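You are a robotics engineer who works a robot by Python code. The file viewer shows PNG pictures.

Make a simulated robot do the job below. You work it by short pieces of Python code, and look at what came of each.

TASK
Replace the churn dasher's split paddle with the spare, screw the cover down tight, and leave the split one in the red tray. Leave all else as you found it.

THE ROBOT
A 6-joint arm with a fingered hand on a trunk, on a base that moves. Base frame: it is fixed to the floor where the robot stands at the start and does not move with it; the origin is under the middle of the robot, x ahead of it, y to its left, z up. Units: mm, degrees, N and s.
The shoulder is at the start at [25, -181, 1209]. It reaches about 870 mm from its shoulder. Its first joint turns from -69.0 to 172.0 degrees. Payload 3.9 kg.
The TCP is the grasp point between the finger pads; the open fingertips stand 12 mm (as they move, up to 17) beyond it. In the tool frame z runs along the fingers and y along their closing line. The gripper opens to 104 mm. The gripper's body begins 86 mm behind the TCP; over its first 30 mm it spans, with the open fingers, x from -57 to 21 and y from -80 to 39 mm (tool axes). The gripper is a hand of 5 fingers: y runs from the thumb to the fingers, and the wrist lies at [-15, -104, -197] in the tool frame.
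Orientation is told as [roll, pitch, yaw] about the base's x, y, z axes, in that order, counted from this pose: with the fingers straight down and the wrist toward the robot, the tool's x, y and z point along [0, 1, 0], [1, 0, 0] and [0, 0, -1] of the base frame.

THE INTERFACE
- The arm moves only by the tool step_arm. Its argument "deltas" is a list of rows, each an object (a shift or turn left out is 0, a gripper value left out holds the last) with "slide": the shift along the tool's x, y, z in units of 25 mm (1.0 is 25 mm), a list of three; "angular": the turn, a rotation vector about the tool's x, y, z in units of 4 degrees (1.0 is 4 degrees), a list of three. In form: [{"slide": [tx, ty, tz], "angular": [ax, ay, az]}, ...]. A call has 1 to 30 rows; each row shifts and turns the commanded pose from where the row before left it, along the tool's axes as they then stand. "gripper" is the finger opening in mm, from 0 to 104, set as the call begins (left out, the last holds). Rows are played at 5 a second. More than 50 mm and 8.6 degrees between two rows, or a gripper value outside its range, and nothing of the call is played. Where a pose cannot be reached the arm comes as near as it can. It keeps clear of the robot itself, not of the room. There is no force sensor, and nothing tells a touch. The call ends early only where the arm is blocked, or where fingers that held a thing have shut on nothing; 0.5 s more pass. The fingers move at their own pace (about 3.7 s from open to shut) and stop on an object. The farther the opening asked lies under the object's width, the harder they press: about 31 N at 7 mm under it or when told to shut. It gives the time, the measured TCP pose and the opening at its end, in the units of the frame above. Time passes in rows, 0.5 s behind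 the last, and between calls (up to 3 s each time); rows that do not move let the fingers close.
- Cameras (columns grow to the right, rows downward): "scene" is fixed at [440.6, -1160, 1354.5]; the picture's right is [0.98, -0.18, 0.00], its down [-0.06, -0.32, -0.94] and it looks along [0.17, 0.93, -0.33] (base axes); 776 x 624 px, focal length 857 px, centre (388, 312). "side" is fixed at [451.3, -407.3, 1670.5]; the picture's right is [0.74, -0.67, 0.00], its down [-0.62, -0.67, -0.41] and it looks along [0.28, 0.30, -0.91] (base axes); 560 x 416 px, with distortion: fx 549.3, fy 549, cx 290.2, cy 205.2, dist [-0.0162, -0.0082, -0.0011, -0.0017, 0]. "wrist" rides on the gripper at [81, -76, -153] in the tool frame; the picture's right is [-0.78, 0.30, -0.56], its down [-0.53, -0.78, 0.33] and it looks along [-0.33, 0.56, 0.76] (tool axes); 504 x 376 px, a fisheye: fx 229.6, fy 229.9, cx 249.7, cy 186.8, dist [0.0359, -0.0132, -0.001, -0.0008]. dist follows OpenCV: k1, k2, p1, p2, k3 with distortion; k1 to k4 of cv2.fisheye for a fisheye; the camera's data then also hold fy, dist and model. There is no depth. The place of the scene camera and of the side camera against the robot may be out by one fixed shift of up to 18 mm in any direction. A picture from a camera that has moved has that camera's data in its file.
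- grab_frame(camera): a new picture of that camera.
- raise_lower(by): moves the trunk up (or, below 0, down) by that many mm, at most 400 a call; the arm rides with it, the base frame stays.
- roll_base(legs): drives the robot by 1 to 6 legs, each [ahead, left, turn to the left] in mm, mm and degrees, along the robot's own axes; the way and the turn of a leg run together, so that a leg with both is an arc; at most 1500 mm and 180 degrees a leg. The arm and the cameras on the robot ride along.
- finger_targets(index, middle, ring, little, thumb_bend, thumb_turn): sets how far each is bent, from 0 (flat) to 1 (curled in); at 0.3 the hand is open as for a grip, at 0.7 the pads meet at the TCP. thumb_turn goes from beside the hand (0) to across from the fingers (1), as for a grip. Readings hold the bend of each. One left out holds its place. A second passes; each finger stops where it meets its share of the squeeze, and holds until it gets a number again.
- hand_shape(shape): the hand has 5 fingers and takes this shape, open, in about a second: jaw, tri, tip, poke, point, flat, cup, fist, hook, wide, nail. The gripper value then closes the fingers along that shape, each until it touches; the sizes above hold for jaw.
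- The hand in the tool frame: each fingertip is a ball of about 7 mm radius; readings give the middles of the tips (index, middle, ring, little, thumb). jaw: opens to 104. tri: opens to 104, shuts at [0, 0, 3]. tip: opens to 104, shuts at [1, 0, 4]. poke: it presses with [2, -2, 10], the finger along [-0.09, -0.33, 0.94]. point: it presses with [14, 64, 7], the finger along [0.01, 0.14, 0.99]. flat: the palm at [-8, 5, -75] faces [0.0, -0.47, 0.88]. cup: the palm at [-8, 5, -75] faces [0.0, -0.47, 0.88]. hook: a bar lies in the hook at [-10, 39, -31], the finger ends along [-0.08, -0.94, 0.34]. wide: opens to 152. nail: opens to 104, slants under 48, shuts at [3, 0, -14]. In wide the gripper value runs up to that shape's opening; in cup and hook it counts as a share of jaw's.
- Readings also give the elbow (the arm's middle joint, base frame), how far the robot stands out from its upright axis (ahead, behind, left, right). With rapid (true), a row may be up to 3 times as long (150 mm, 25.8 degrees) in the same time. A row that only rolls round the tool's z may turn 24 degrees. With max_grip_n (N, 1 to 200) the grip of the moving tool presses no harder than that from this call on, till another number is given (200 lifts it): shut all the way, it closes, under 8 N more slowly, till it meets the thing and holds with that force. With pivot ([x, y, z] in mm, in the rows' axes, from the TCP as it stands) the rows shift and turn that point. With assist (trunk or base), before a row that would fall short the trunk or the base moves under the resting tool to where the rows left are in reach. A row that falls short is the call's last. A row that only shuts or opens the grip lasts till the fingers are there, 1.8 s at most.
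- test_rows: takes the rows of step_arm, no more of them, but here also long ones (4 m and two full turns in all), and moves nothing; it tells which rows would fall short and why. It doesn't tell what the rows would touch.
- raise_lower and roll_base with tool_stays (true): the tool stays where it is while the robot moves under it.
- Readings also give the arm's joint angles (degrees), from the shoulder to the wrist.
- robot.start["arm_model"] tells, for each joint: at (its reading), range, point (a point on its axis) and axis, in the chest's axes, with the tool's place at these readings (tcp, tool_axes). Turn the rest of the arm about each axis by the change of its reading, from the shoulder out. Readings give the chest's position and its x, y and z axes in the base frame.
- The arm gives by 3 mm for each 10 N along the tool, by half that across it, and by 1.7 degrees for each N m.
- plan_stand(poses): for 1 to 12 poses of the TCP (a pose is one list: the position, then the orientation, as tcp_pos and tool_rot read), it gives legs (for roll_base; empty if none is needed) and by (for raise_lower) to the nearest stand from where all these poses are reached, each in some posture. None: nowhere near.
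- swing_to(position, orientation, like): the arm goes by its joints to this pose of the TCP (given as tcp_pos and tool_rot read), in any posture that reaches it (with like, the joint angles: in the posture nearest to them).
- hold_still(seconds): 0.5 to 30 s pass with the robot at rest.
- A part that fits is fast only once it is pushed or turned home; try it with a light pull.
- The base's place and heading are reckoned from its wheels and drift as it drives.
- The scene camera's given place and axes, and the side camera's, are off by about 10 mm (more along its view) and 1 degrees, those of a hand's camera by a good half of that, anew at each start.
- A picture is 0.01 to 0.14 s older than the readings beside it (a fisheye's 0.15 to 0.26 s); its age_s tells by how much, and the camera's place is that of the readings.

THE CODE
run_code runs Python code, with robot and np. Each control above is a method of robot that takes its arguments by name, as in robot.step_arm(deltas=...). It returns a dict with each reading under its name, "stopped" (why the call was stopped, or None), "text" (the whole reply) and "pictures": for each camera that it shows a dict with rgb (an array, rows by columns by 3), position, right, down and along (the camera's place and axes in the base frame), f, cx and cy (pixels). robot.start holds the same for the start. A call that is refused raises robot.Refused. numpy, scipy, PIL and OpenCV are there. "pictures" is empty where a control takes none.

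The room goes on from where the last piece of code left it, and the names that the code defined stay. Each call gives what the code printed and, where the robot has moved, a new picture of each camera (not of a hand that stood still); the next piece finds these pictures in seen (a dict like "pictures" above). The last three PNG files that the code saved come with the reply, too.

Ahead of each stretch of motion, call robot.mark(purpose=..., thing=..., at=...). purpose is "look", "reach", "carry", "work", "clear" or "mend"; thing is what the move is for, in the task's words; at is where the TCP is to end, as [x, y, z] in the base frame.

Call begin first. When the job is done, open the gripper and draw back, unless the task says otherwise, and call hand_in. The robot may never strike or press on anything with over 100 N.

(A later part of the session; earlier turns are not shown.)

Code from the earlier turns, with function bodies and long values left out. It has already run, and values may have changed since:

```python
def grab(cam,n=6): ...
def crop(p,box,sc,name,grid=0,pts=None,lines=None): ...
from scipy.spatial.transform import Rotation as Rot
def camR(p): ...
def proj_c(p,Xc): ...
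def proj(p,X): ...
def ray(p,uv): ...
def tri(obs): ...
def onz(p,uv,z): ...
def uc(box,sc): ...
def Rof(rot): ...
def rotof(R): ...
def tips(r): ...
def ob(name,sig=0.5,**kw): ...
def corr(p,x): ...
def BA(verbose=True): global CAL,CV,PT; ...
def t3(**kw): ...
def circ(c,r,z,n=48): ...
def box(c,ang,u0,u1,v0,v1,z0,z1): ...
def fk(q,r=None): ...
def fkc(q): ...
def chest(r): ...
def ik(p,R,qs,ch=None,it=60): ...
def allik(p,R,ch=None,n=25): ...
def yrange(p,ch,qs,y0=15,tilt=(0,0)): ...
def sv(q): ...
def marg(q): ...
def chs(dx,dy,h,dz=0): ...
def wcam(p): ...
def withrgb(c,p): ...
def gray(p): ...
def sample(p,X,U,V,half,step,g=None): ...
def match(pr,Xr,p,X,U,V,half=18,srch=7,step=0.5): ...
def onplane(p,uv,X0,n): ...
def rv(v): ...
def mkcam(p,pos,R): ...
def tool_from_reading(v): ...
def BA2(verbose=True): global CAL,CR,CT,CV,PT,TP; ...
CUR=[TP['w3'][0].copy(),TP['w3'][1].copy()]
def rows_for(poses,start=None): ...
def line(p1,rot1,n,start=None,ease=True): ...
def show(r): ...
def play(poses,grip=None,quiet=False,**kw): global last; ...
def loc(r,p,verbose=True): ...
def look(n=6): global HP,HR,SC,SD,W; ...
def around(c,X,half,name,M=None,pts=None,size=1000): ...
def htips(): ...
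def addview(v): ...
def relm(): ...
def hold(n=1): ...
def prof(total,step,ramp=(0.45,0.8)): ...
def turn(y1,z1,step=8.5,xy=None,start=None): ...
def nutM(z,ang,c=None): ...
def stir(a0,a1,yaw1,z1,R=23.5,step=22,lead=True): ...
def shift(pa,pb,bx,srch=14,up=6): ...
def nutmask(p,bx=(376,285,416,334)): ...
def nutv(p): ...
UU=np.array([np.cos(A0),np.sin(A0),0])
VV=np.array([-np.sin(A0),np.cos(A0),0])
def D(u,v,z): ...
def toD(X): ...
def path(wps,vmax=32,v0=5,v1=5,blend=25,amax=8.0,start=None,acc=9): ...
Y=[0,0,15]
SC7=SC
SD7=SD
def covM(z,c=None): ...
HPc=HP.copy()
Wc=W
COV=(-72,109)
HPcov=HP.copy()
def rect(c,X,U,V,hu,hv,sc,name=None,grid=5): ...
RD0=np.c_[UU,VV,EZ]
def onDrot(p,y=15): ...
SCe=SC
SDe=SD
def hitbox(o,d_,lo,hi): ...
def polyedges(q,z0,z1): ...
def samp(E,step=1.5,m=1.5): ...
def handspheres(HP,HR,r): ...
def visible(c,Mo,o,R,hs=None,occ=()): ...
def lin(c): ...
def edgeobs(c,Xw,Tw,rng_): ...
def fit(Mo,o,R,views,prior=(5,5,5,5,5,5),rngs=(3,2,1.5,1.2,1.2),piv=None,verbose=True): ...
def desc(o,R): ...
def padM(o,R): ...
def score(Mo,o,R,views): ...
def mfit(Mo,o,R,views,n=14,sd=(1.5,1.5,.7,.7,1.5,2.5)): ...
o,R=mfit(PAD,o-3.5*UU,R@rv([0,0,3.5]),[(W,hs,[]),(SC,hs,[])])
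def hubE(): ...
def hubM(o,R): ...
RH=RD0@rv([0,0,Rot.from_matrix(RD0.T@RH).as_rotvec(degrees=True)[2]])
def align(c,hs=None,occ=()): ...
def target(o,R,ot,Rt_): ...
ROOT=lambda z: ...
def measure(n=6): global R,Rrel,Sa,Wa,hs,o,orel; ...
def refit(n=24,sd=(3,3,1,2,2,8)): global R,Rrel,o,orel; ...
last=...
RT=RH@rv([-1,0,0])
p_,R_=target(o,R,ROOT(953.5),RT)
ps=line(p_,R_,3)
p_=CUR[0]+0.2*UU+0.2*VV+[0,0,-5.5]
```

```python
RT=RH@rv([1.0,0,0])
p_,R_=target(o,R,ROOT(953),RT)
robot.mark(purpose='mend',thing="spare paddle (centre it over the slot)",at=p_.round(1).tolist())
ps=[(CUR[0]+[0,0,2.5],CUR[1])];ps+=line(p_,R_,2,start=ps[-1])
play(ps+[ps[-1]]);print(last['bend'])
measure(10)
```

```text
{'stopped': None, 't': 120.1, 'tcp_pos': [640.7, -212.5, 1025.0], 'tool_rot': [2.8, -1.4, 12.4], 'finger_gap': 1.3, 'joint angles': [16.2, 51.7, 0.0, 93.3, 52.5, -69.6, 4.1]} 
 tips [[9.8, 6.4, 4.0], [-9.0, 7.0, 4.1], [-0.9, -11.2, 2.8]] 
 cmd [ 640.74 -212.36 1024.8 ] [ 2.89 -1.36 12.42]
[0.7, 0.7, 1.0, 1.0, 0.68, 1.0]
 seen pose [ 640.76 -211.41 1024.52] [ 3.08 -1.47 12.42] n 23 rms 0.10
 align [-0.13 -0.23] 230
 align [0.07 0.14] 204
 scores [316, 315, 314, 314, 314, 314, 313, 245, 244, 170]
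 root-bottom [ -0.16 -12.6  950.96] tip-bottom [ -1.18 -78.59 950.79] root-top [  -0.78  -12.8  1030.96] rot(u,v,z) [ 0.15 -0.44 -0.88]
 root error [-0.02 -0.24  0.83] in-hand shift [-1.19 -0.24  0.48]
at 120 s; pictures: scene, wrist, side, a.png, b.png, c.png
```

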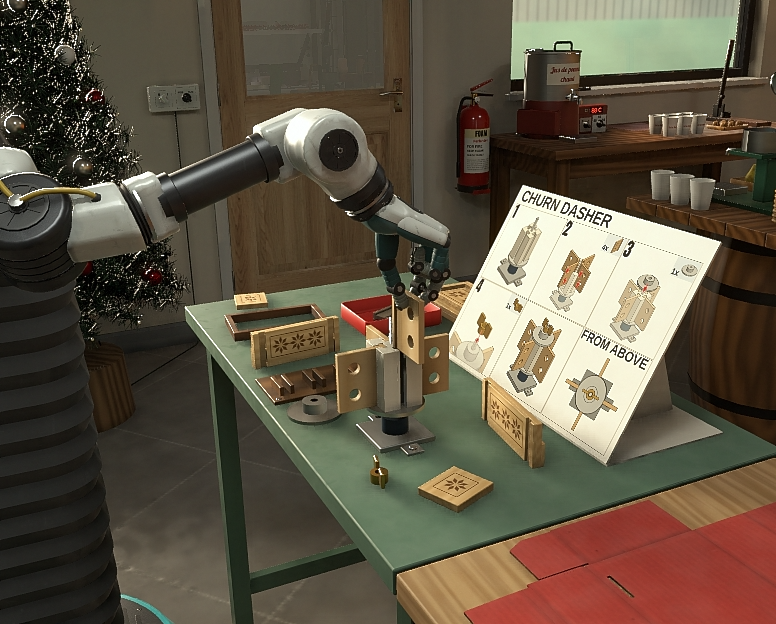

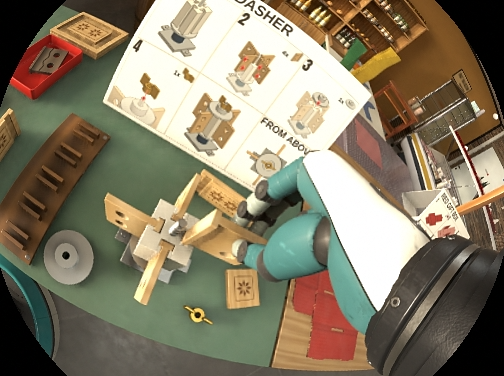

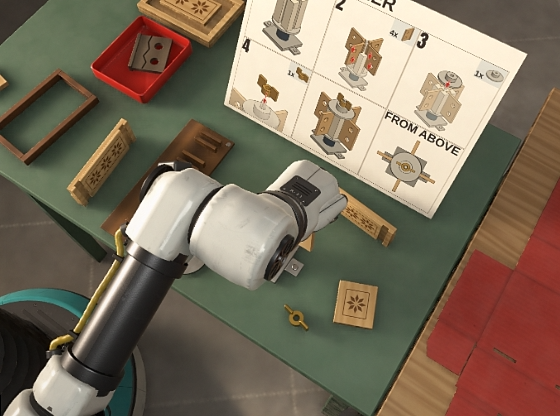

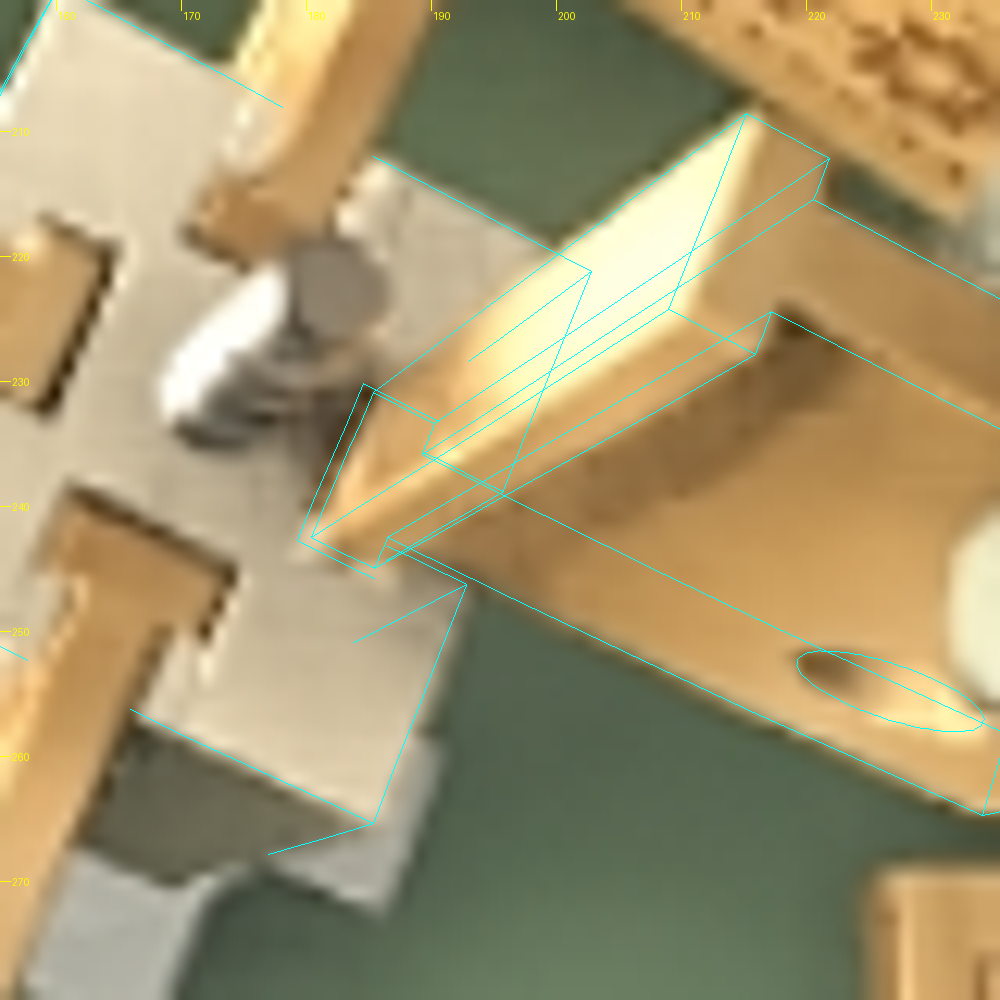

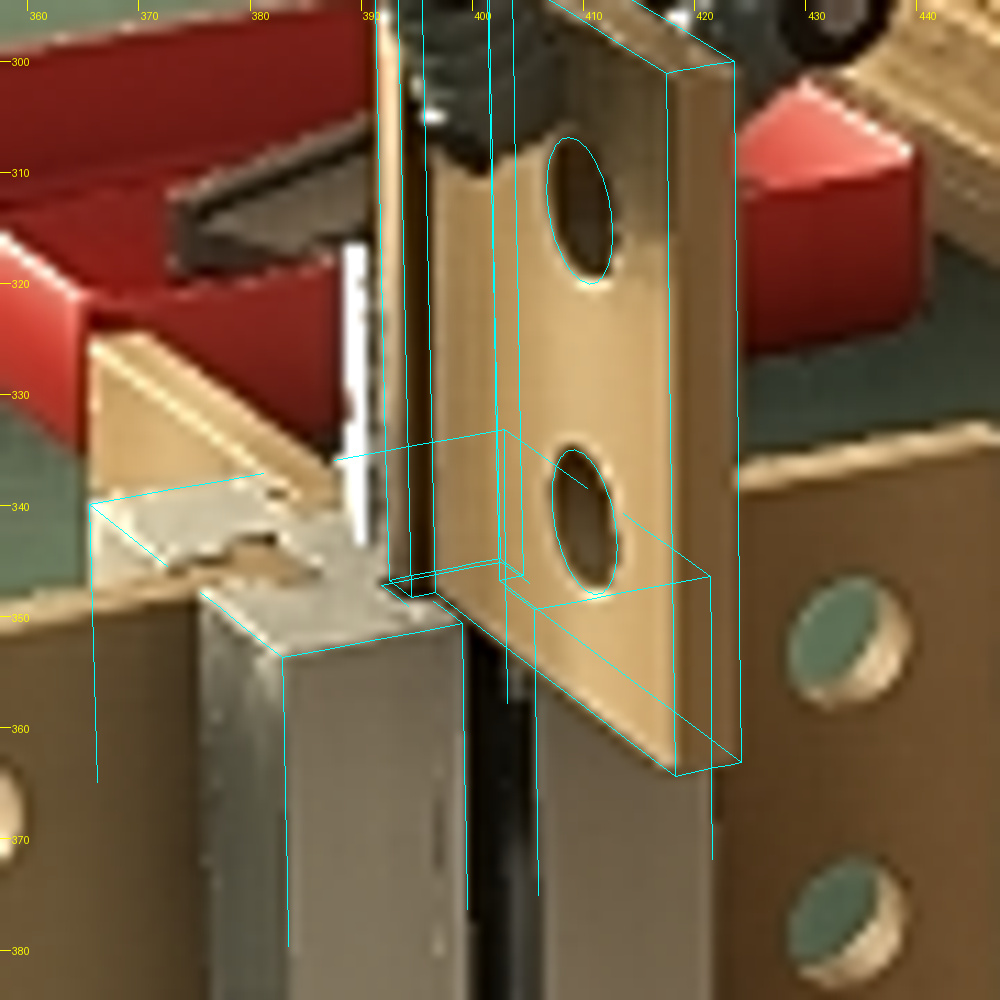

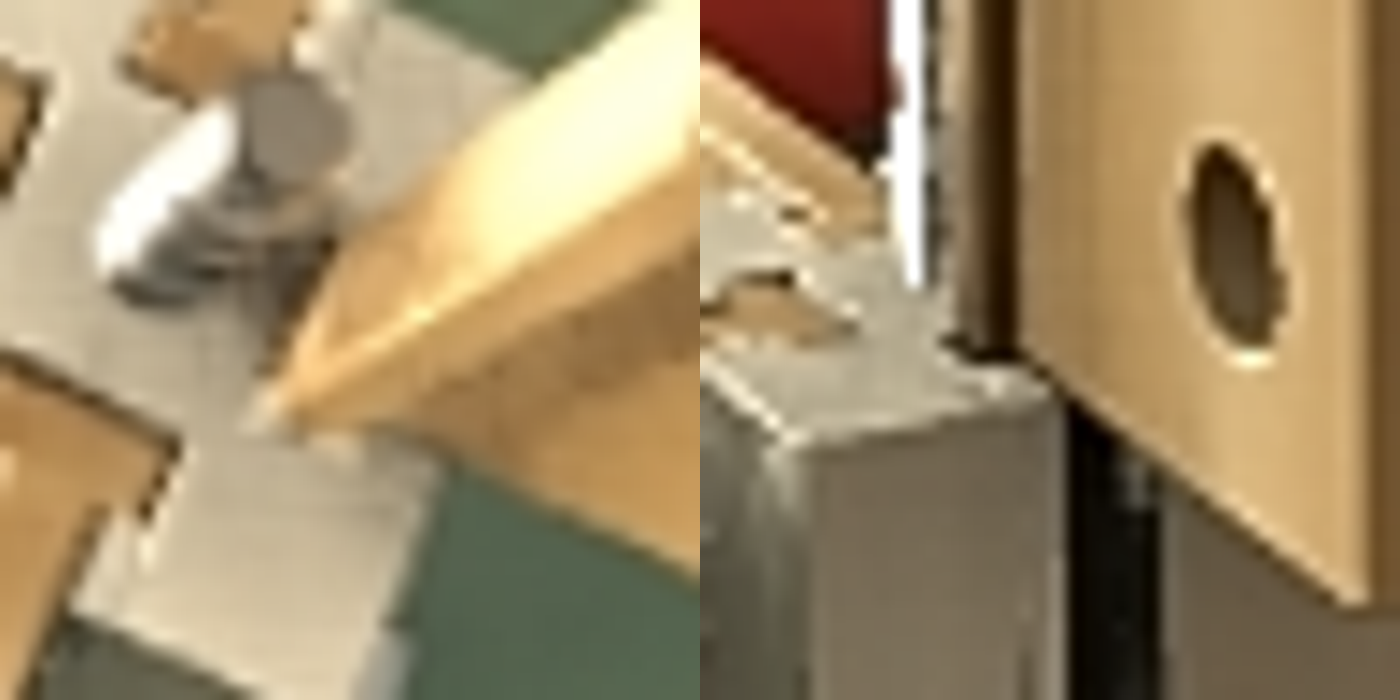

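```python
p_=CUR[0]+0.15*UU+0.45*VV
robot.mark(purpose='work',thing="spare paddle (slide it into the slot)",at=(p_-[0,0,2.5]).round(1).tolist())
play([(p_-[0,0,z_],CUR[1]) for z_ in(0.5,1.5,2.5)]);print(last['bend'])
measure(10)
```

```text
{'stopped': None, 't': 121.0, 'tcp_pos': [639.9, -211.6, 1020.9], 'tool_rot': [2.8, -1.4, 12.4], 'finger_gap': 1.3, 'joint angles': [15.9, 51.6, 0.0, 93.4, 52.3, -69.4, 4.1]} 
 tips [[9.8, 6.4, 4.0], [-9.0, 7.0, 4.1], [-0.9, -11.2, 2.8]] 
 cmd [ 640.77 -211.89 1022.3 ] [ 2.89 -1.36 12.42]
[0.7, 0.7, 1.0, 1.0, 0.68, 1.0]
 seen pose [ 639.77 -210.32 1023.1 ] [ 2.88 -1.4  12.45] n 24 rms 0.12
 align [-0.32  0.23] 222
 align [0.06 0.12] 192
 scores [298, 297, 295, 295, 294, 294, 293, 290, 234, 189]
 root-bottom [ -0.56 -11.19 948.75] tip-bottom [ -1.28 -77.19 948.26] root-top [  -0.79  -11.78 1028.75] rot(u,v,z) [ 0.42 -0.16 -0.62]
 root error [-0.44  1.16 -1.38] in-hand shift [0.33 0.35 0.7 ]
at 121 s; pictures: scene, wrist, side, a.png, b.png, c.png
```

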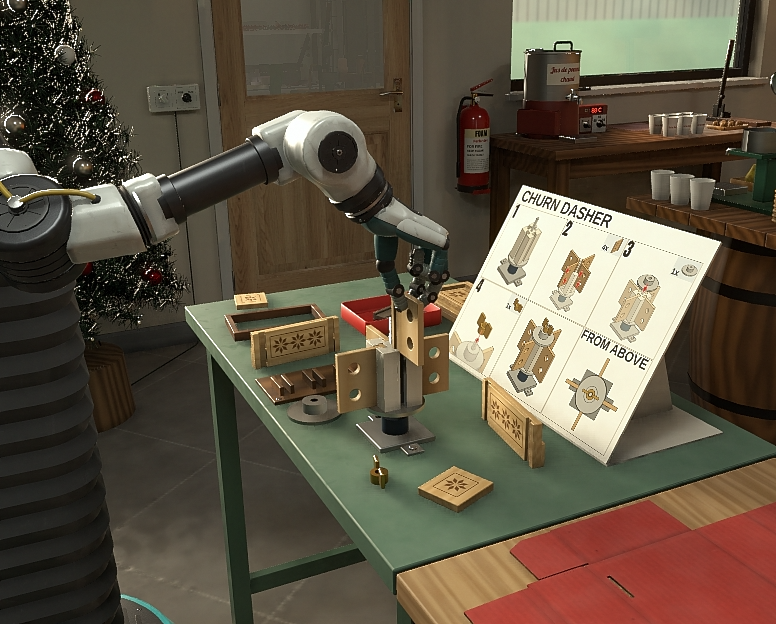

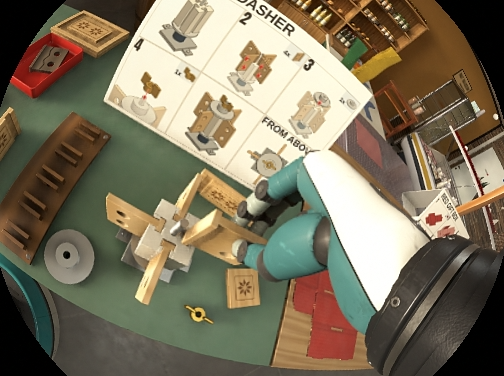

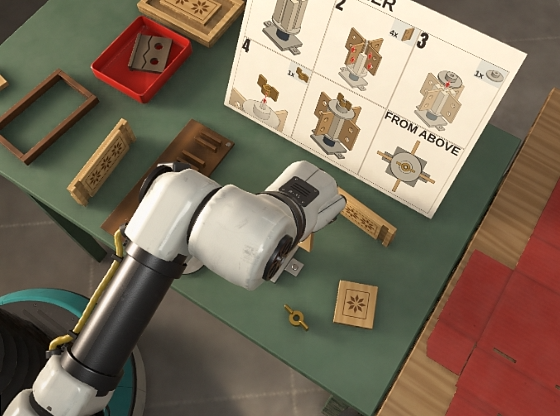

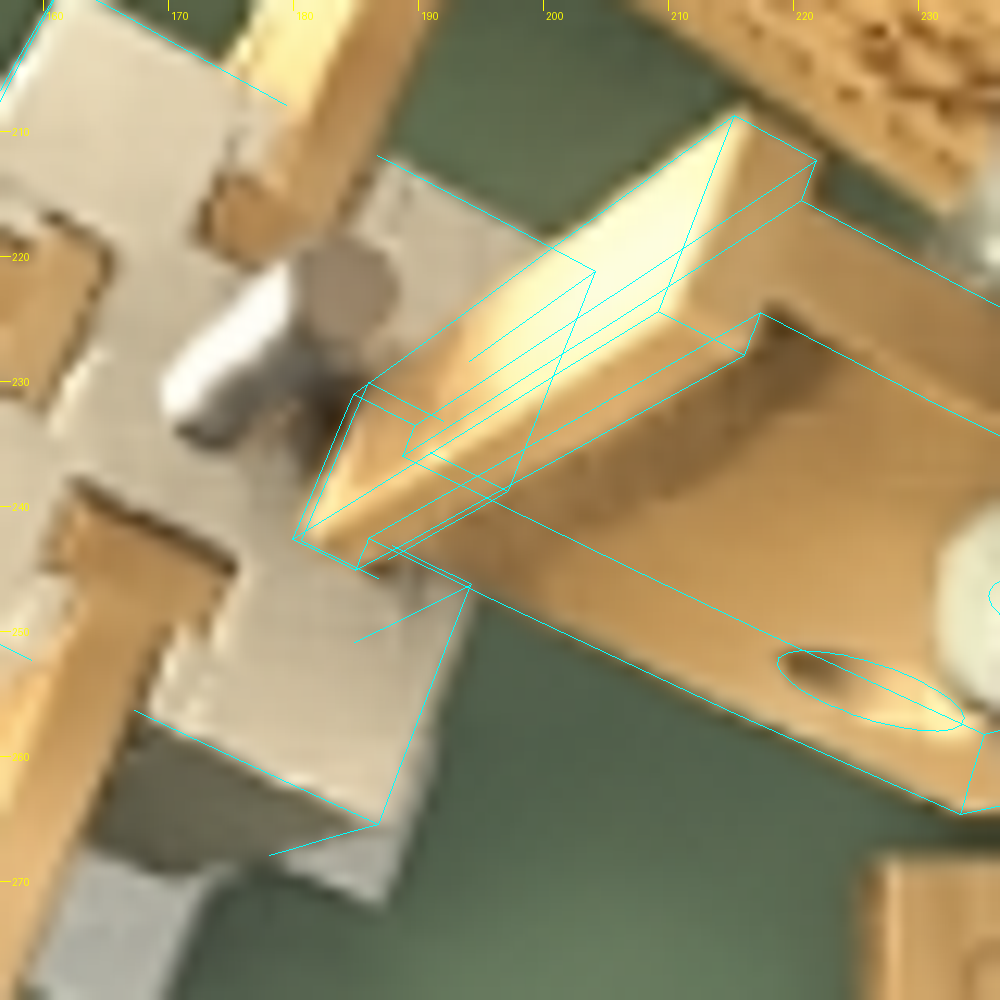

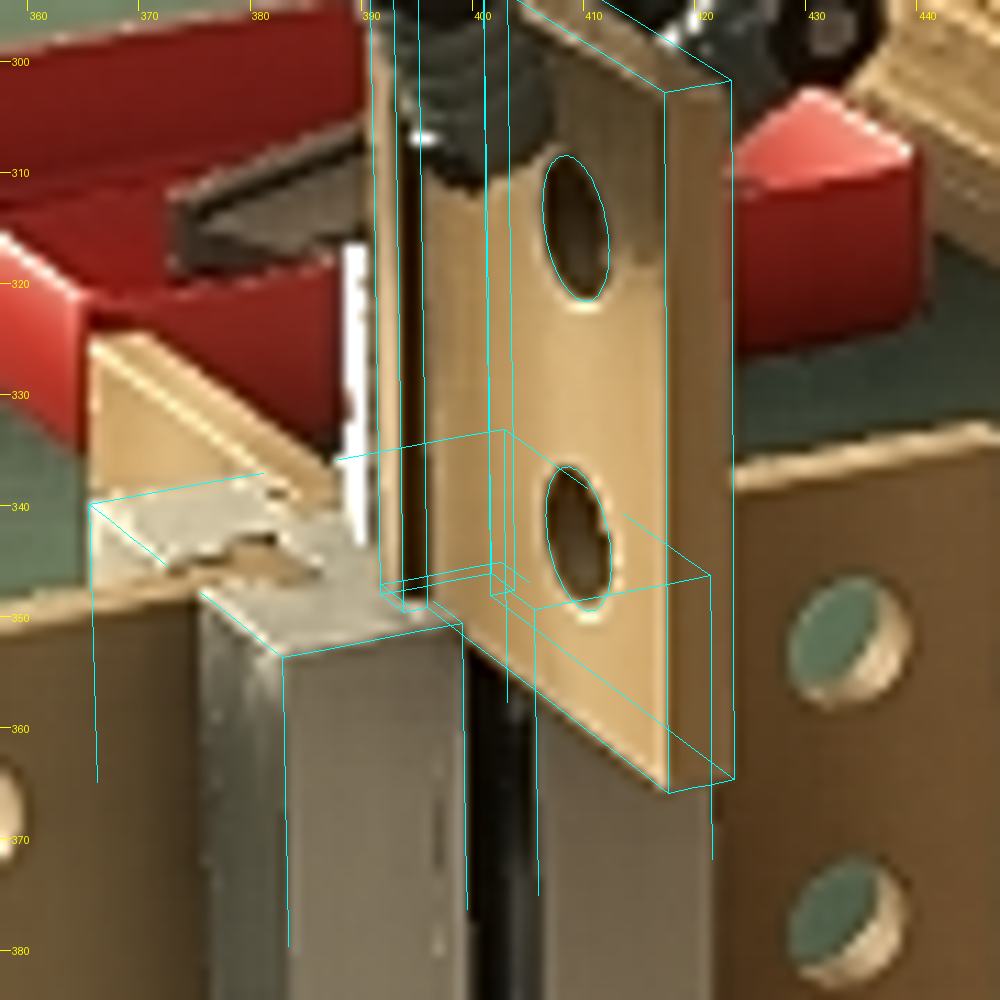

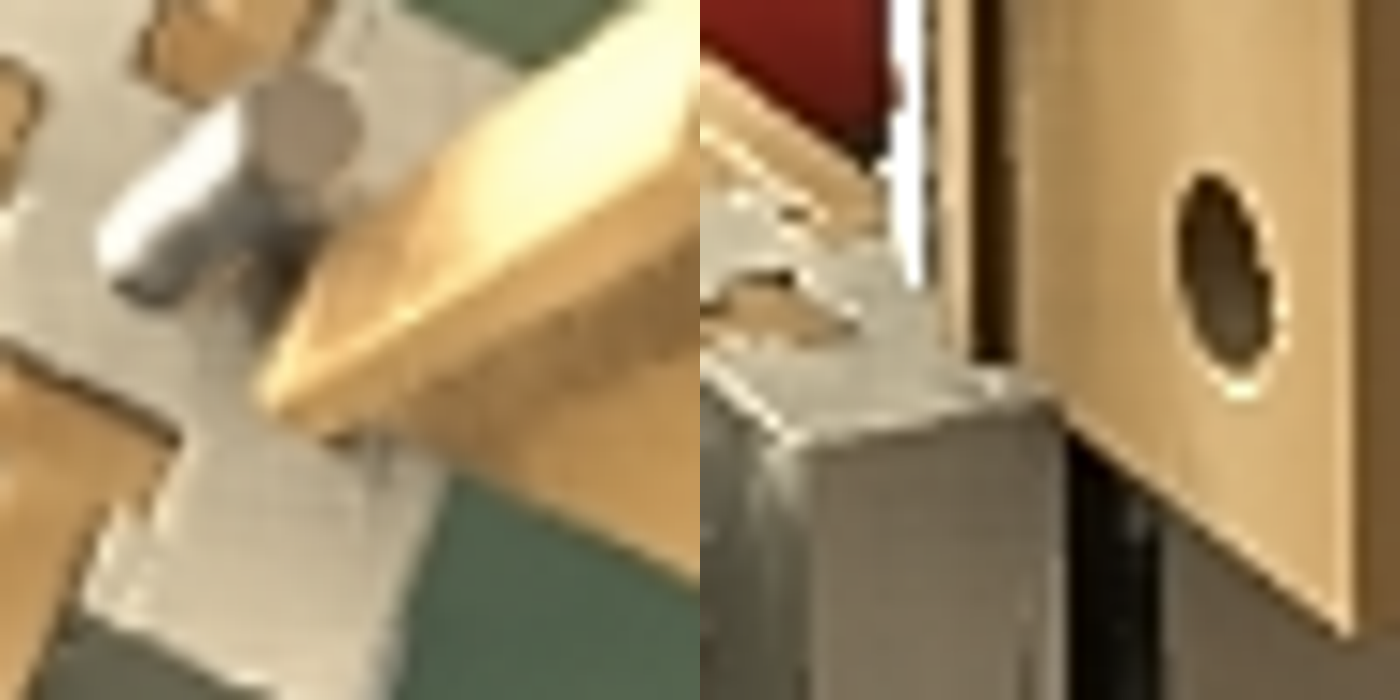

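```python
p_=CUR[0]+0.4*UU-0.4*VV-[0,0,14]
robot.mark(purpose='work',thing="spare paddle (slide it into the slot)",at=(p_-[0,0,65]).round(1).tolist())
play([(CUR[0]+(p_-CUR[0])*a,CUR[1]) for a in(.13,.35,.65,1)]);print(last['bend'])
measure(8)
```

```text
{'stopped': None, 't': 122.1, 'tcp_pos': [640.7, -211.6, 1008.4], 'tool_rot': [2.8, -1.3, 12.4], 'finger_gap': 1.4, 'joint angles': [15.7, 50.1, 0.0, 91.9, 51.4, -68.3, 2.9]} 
 tips [[10.7, 5.2, 5.1], [-8.3, 6.3, 3.9], [1.1, -11.6, 2.7]] 
 cmd [ 641.26 -212.17 1008.3 ] [ 2.89 -1.36 12.42]
[0.68, 0.7, 1.0, 1.0, 0.67, 1.0]
 seen pose [ 640.79 -210.7  1008.76] [ 2.92 -1.31 12.45] n 22 rms 0.09
 align [-0.29  0.07] 228
 align [0.06 0.13] 157
 scores [298, 298, 298, 297, 296, 246, 197, 165]
 root-bottom [  0.24 -11.9  934.9 ] tip-bottom [ -3.2  -77.81 935.01] root-top [   1.27  -11.81 1014.89] rot(u,v,z) [-0.08  0.74 -2.98]
 root error [  0.37   0.47 -15.23] in-hand shift [-0.09  0.05 -0.46]
at 122 s; pictures: scene, wrist, side, a.png, b.png, c.png
```

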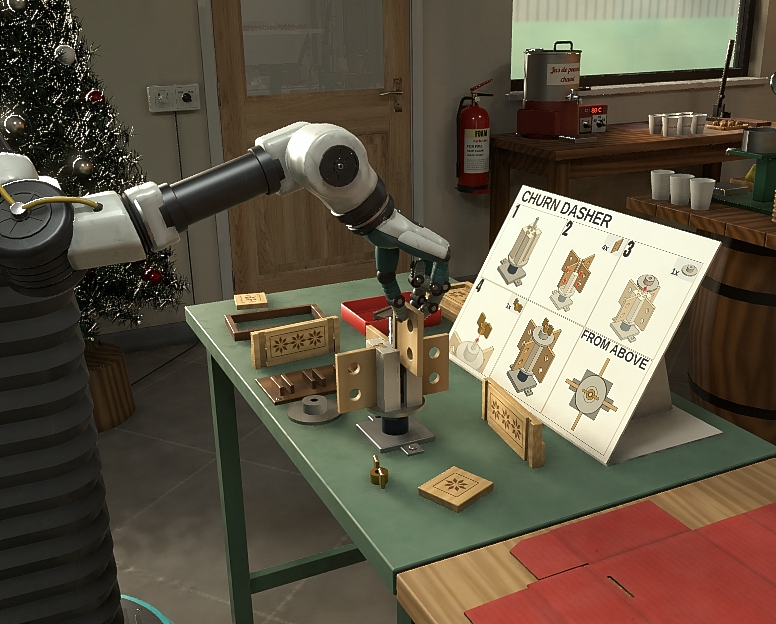

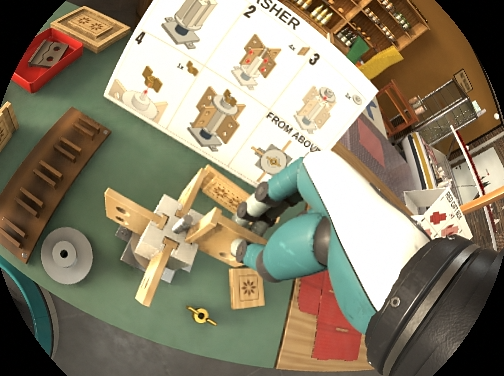

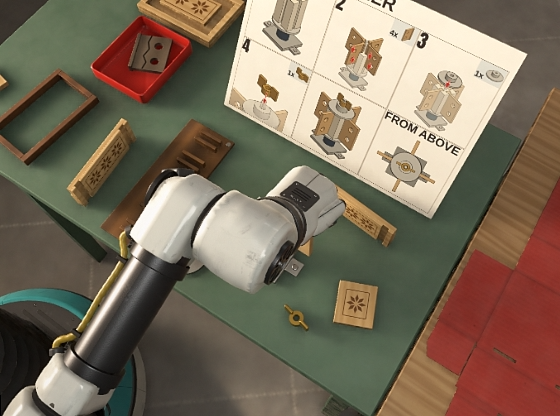

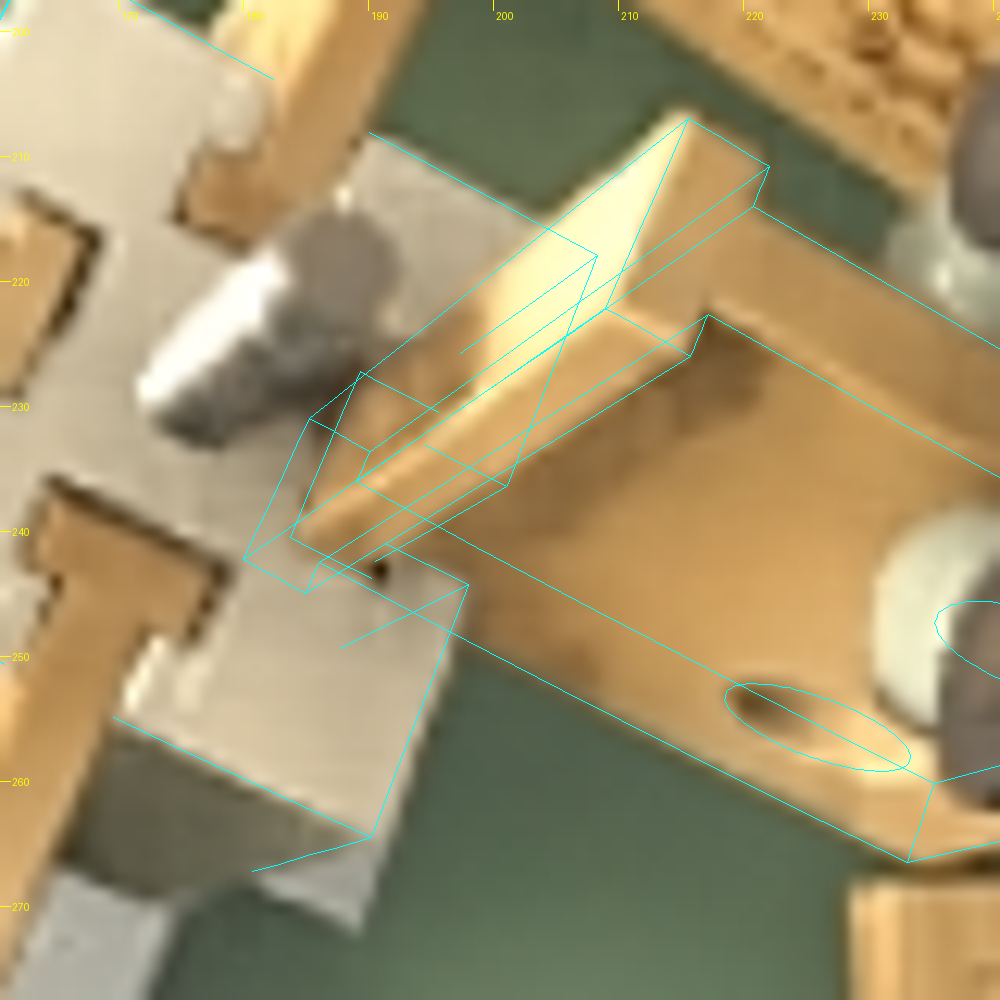

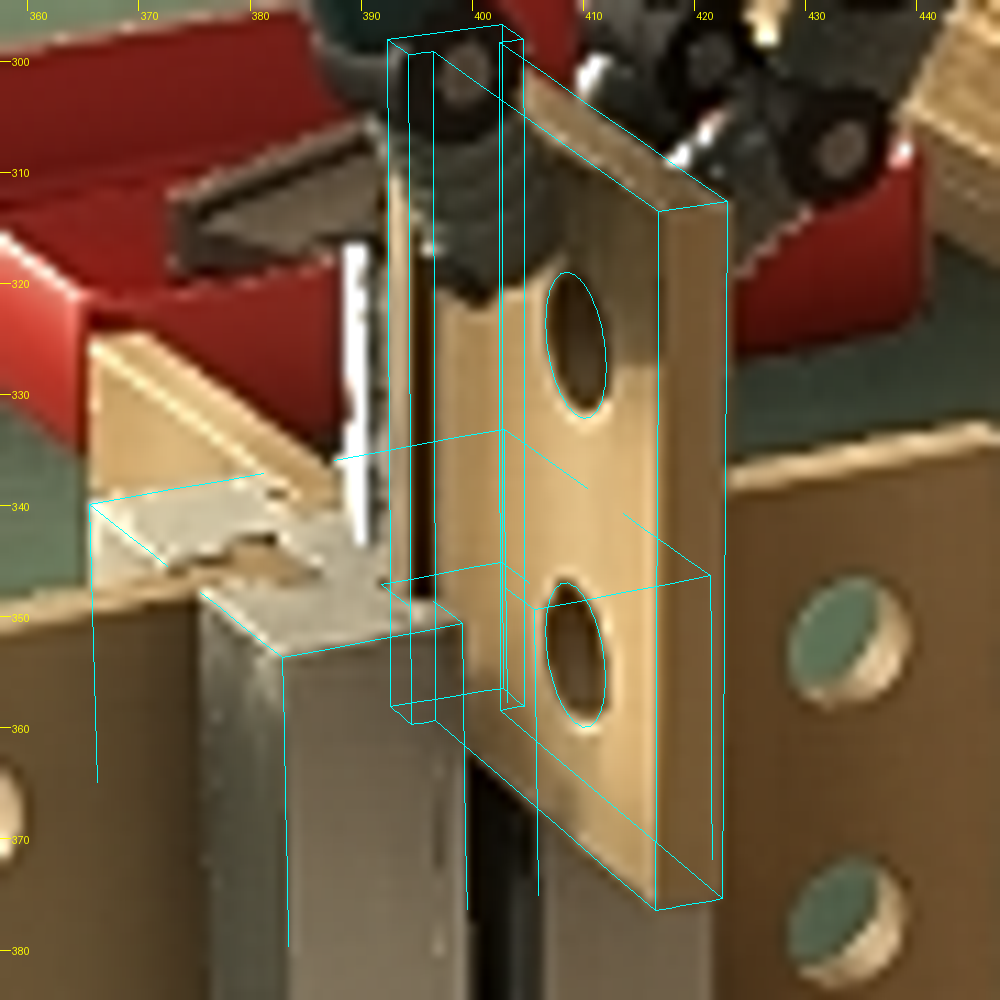

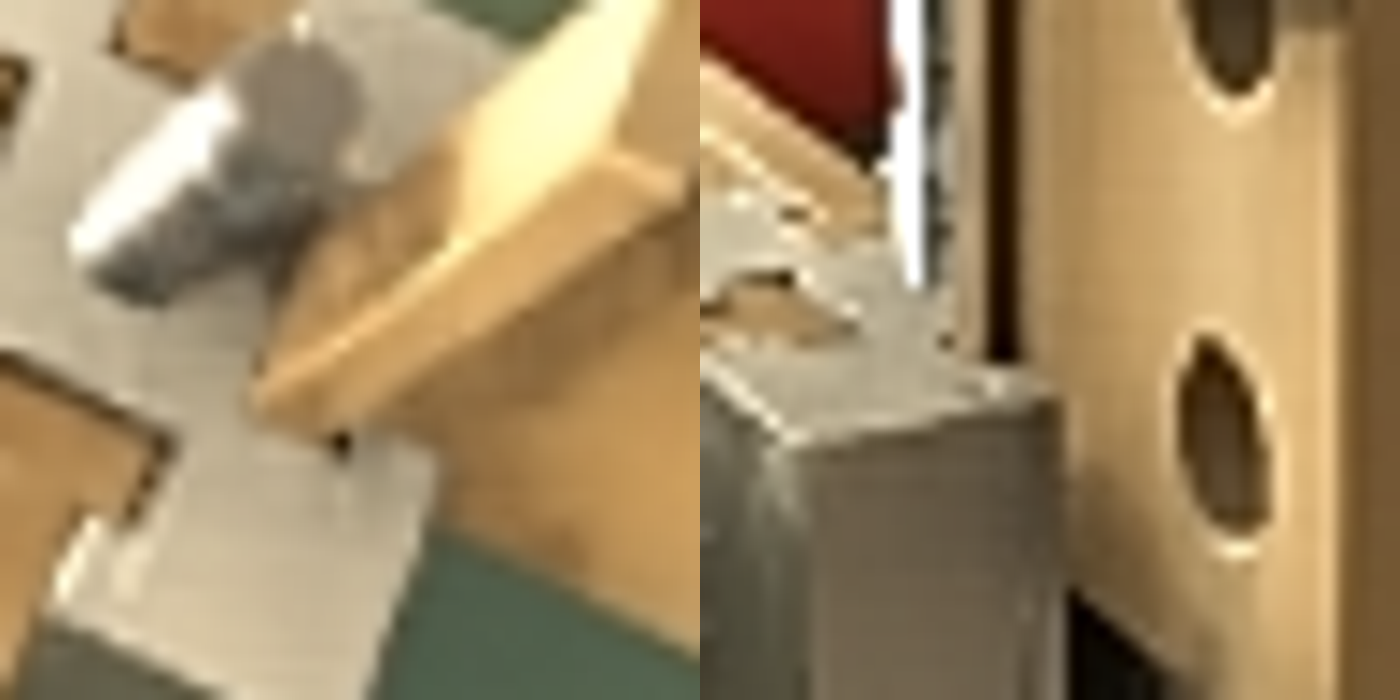

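```python
p_=CUR[0]-1.0*VV-[0,0,66];R_=rv([0,0,1.5])@CUR[1]
ps=path([(p_,R_)],vmax=9,v0=4,v1=2.5)
play(ps+[ps[-1]]);print(last['bend'])
measure(8)
around(Sa,D(0,-35,915),60,'b.png',M=padM(o,R))
```

```text
{'stopped': None, 't': 124.4, 'tcp_pos': [641.6, -213.4, 943.4], 'tool_rot': [2.7, -1.5, 14.1], 'finger_gap': 1.7, 'joint angles': [14.8, 44.5, 0.0, 83.9, 49.7, -62.3, -5.7]} 
 tips [[10.7, 5.2, 5.1], [-8.3, 6.3, 3.9], [1.1, -11.6, 2.7]] 
 cmd [ 641.52 -213.13  942.3 ] [ 2.89 -1.36 13.92]
[0.69, 0.7, 1.0, 1.0, 0.67, 1.0]
 seen pose [ 641.38 -212.49  942.93] [ 2.73 -1.4  14.1 ] n 17 rms 0.10
 align [-0.01  0.71] 245
 align [0.07 0.34] 113
 scores [146, 144, 142, 141, 140, 140, 91, 59]
 root-bottom [ -1.38 -10.7  872.42] tip-bottom [  0.14 -76.63 869.78] root-top [ -1.87 -13.91 952.36] rot(u,v,z) [ 2.3  -0.38  1.32]
 root error [ -1.27   1.65 -77.71] in-hand shift [ 3.56 -0.82 -3.33]
at 124 s; pictures: scene, wrist, side, a.png, c.png, b.png
```

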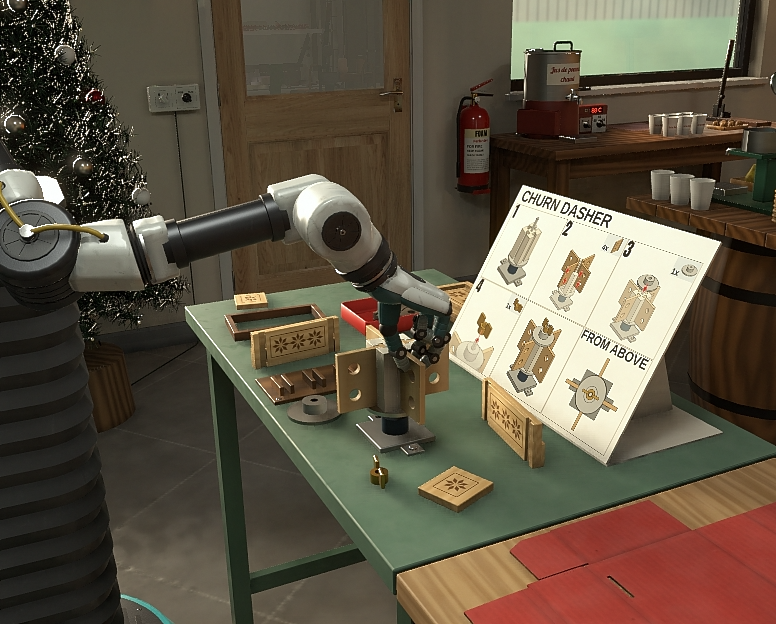

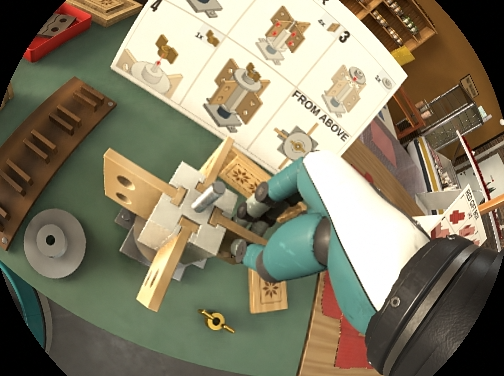

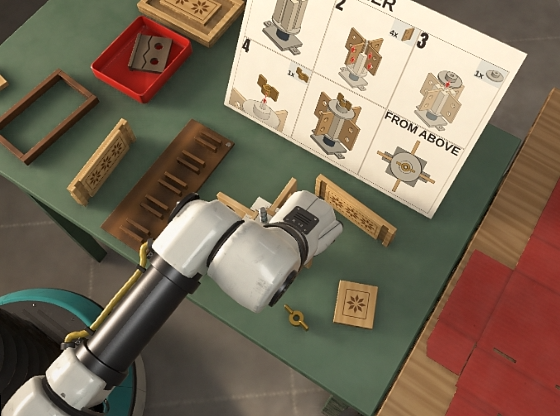

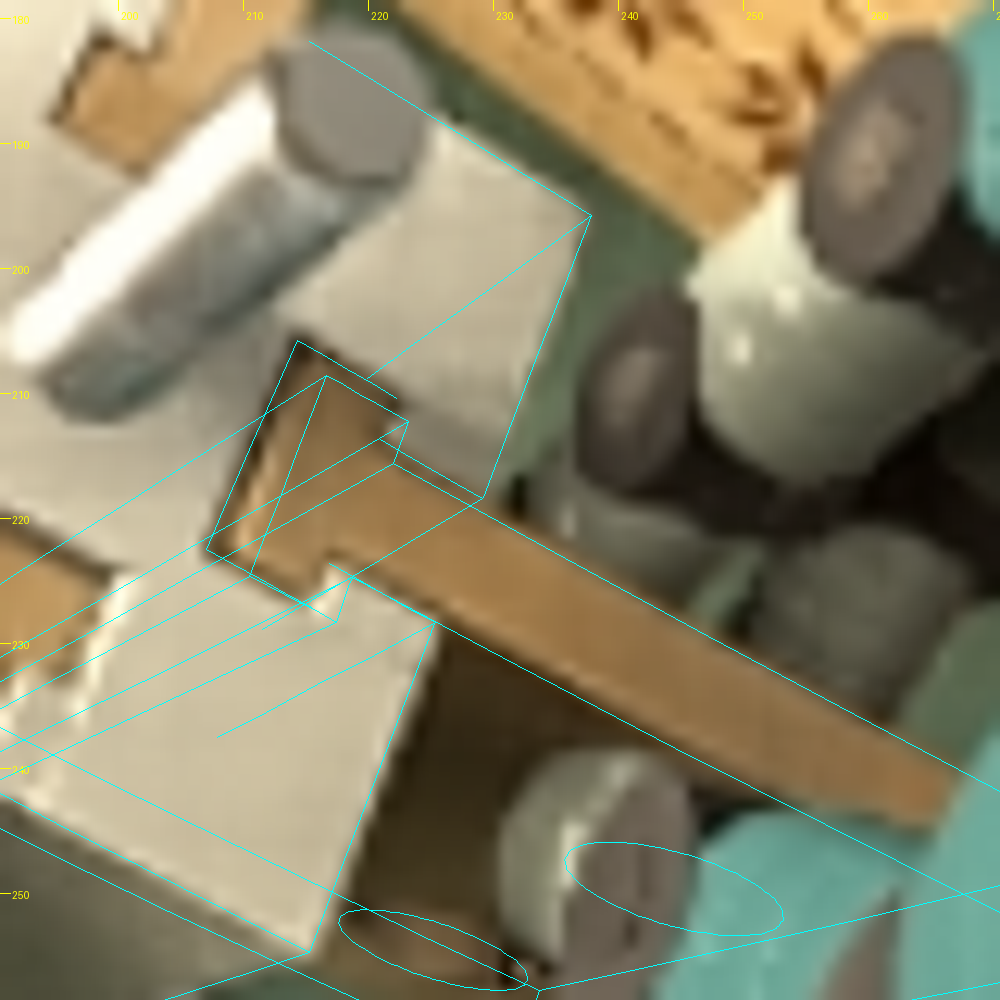

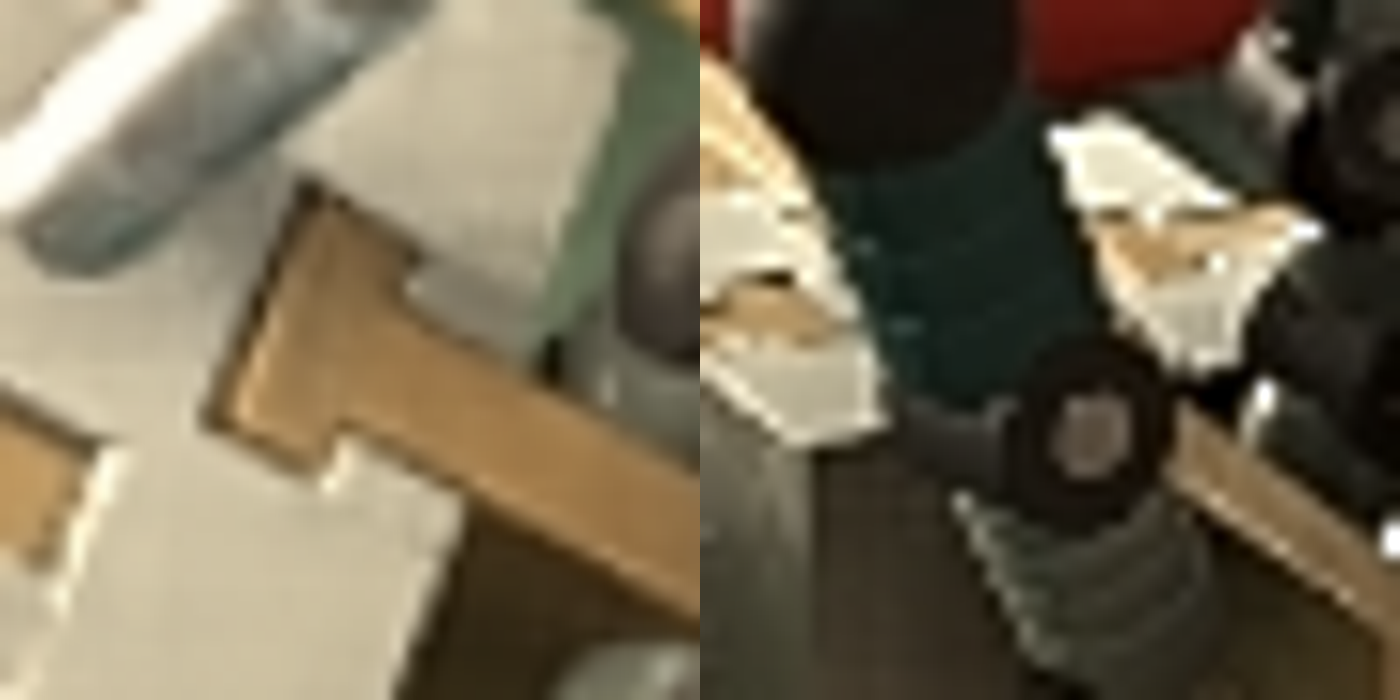

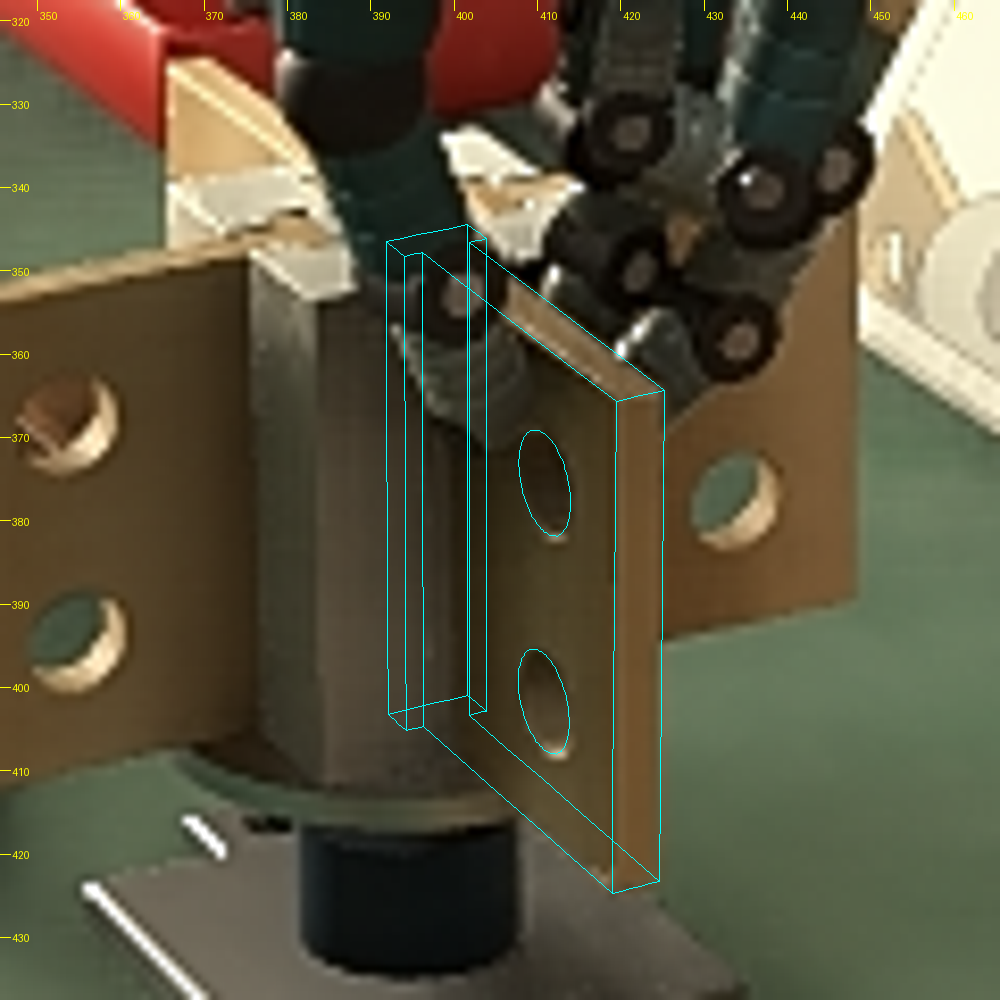

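```python
_vis=visible
def visible(c,Mo,o,R,hs=None,occ=()):
    v=_vis(c,Mo,o,R,hs,occ)
    if 'C' in Mo:
        X=Mo['S'][0];d_=R.T@(c['position']-o)-X;d_/=np.linalg.norm(d_,axis=1)[:,None]
        for t in np.arange(.6,60,.8):
            Q=X+t*d_;rr=np.hypot(Q[:,0],Q[:,1])
            for r_,z0,z1 in Mo['C']: v&=~((rr<r_-.05)&(Q[:,2]>z0+.05)&(Q[:,2]<z1-.05))
    return v
def ring(r_,z,step=1.2):
    a=np.linspace(0,2*np.pi,int(2*np.pi*r_/step),endpoint=False);return np.c_[r_*np.cos(a),r_*np.sin(a),0*a+z],np.c_[-np.sin(a),np.cos(a),0*a]
def cat(L): return np.vstack([l[0] for l in L]),np.vstack([l[1] for l in L])
CVM=dict(S=cat([ring(38.3,0),ring(38.3,5),ring(17,19),ring(17,5),ring(5.5,19,.5)]),B=[],C=[(38.3,0,5),(17,5,19)])
def cM(o,R): return [o+l@R.T for l in [circ([0,0],38.3,0),circ([0,0],38.3,5),circ([0,0],17,5),circ([0,0],17,19),circ([0,0],5.5,19)]]
oC,RC=fit(CVM,D(*COV,820.6),RD0,[(SDe,None,[]),(SCe,None,[]),(W,None,[])],prior=(5,5,3,.3,.3,.01));print(toD(oC),toD(HPcov))
oC0,RC0=fit(CVM,D(0,0,950.2),RD0,[(SD7,None,[]),(SC7,None,[]),(Wc,handspheres(HPc,Rof(Y),{'fingertips':[[8,20,3],[-9,19,4],[0,0,0],[0,0,0],[0,-23,2]]}),[])],prior=(5,5,3,2,2,.01));print(toD(oC0),Rot.from_matrix(RD0.T@RC0).as_rotvec(degrees=True))
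robot.mark(purpose='clear',thing="spare paddle",at=CUR[0].round(1).tolist())
play(hold(3),grip=48,max_grip_n=12,quiet=True)
tg=np.r_[oC[:2],837.3]
robot.mark(purpose='reach',thing="cover",at=tg.round(1).tolist())
ps=path([(np.r_[CUR[0][:2],1020],Y),(np.r_[tg[:2],1015],Y),(tg,Y)],blend=[22,45],v1=3)
play(ps+[ps[-1]])
look();print(toD(HP))
around(W,HP-[0,0,5],55,'a.png',M=cM(oC,RC),pts=htips());around(SC,HP-[0,0,5],50,'b.png',M=cM(oC,RC),pts=htips());around(SD,D(0,-20,940),50,'c.png')
SCn=SC;SDn=SD
```

```text
fit n [479, 419, 447] median px 0.28
[-70.77 111.73 820.88] [-71.46 109.66 837.46]
 fit n [407, 416, 219] median px 0.32
[ -0.02  -0.01 950.81] [ 1.07 -0.51 -0.  ]
{'stopped': None, 't': 129.8, 'tcp_pos': [528.9, -78.0, 836.9], 'tool_rot': [-0.3, 0.1, 15.2], 'finger_gap': 48.1, 'joint angles': [-4.8, 22.1, 0.0, 102.7, 20.0, -60.1, 2.9]} 
 tips [[9.8, 31.9, 3.3], [-9.2, 31.1, 4.2], [-0.3, -31.8, 2.9]] 
 cmd [529.02 -77.29 837.3 ] [ 0.  0. 15.]
 seen pose [530.6  -77.18 836.69] [-0.21  0.04 15.14] n 19 rms 0.14
[-69.22 111.43 836.69]
at 130 s; pictures: scene, wrist, side, a.png, b.png, c.png
```

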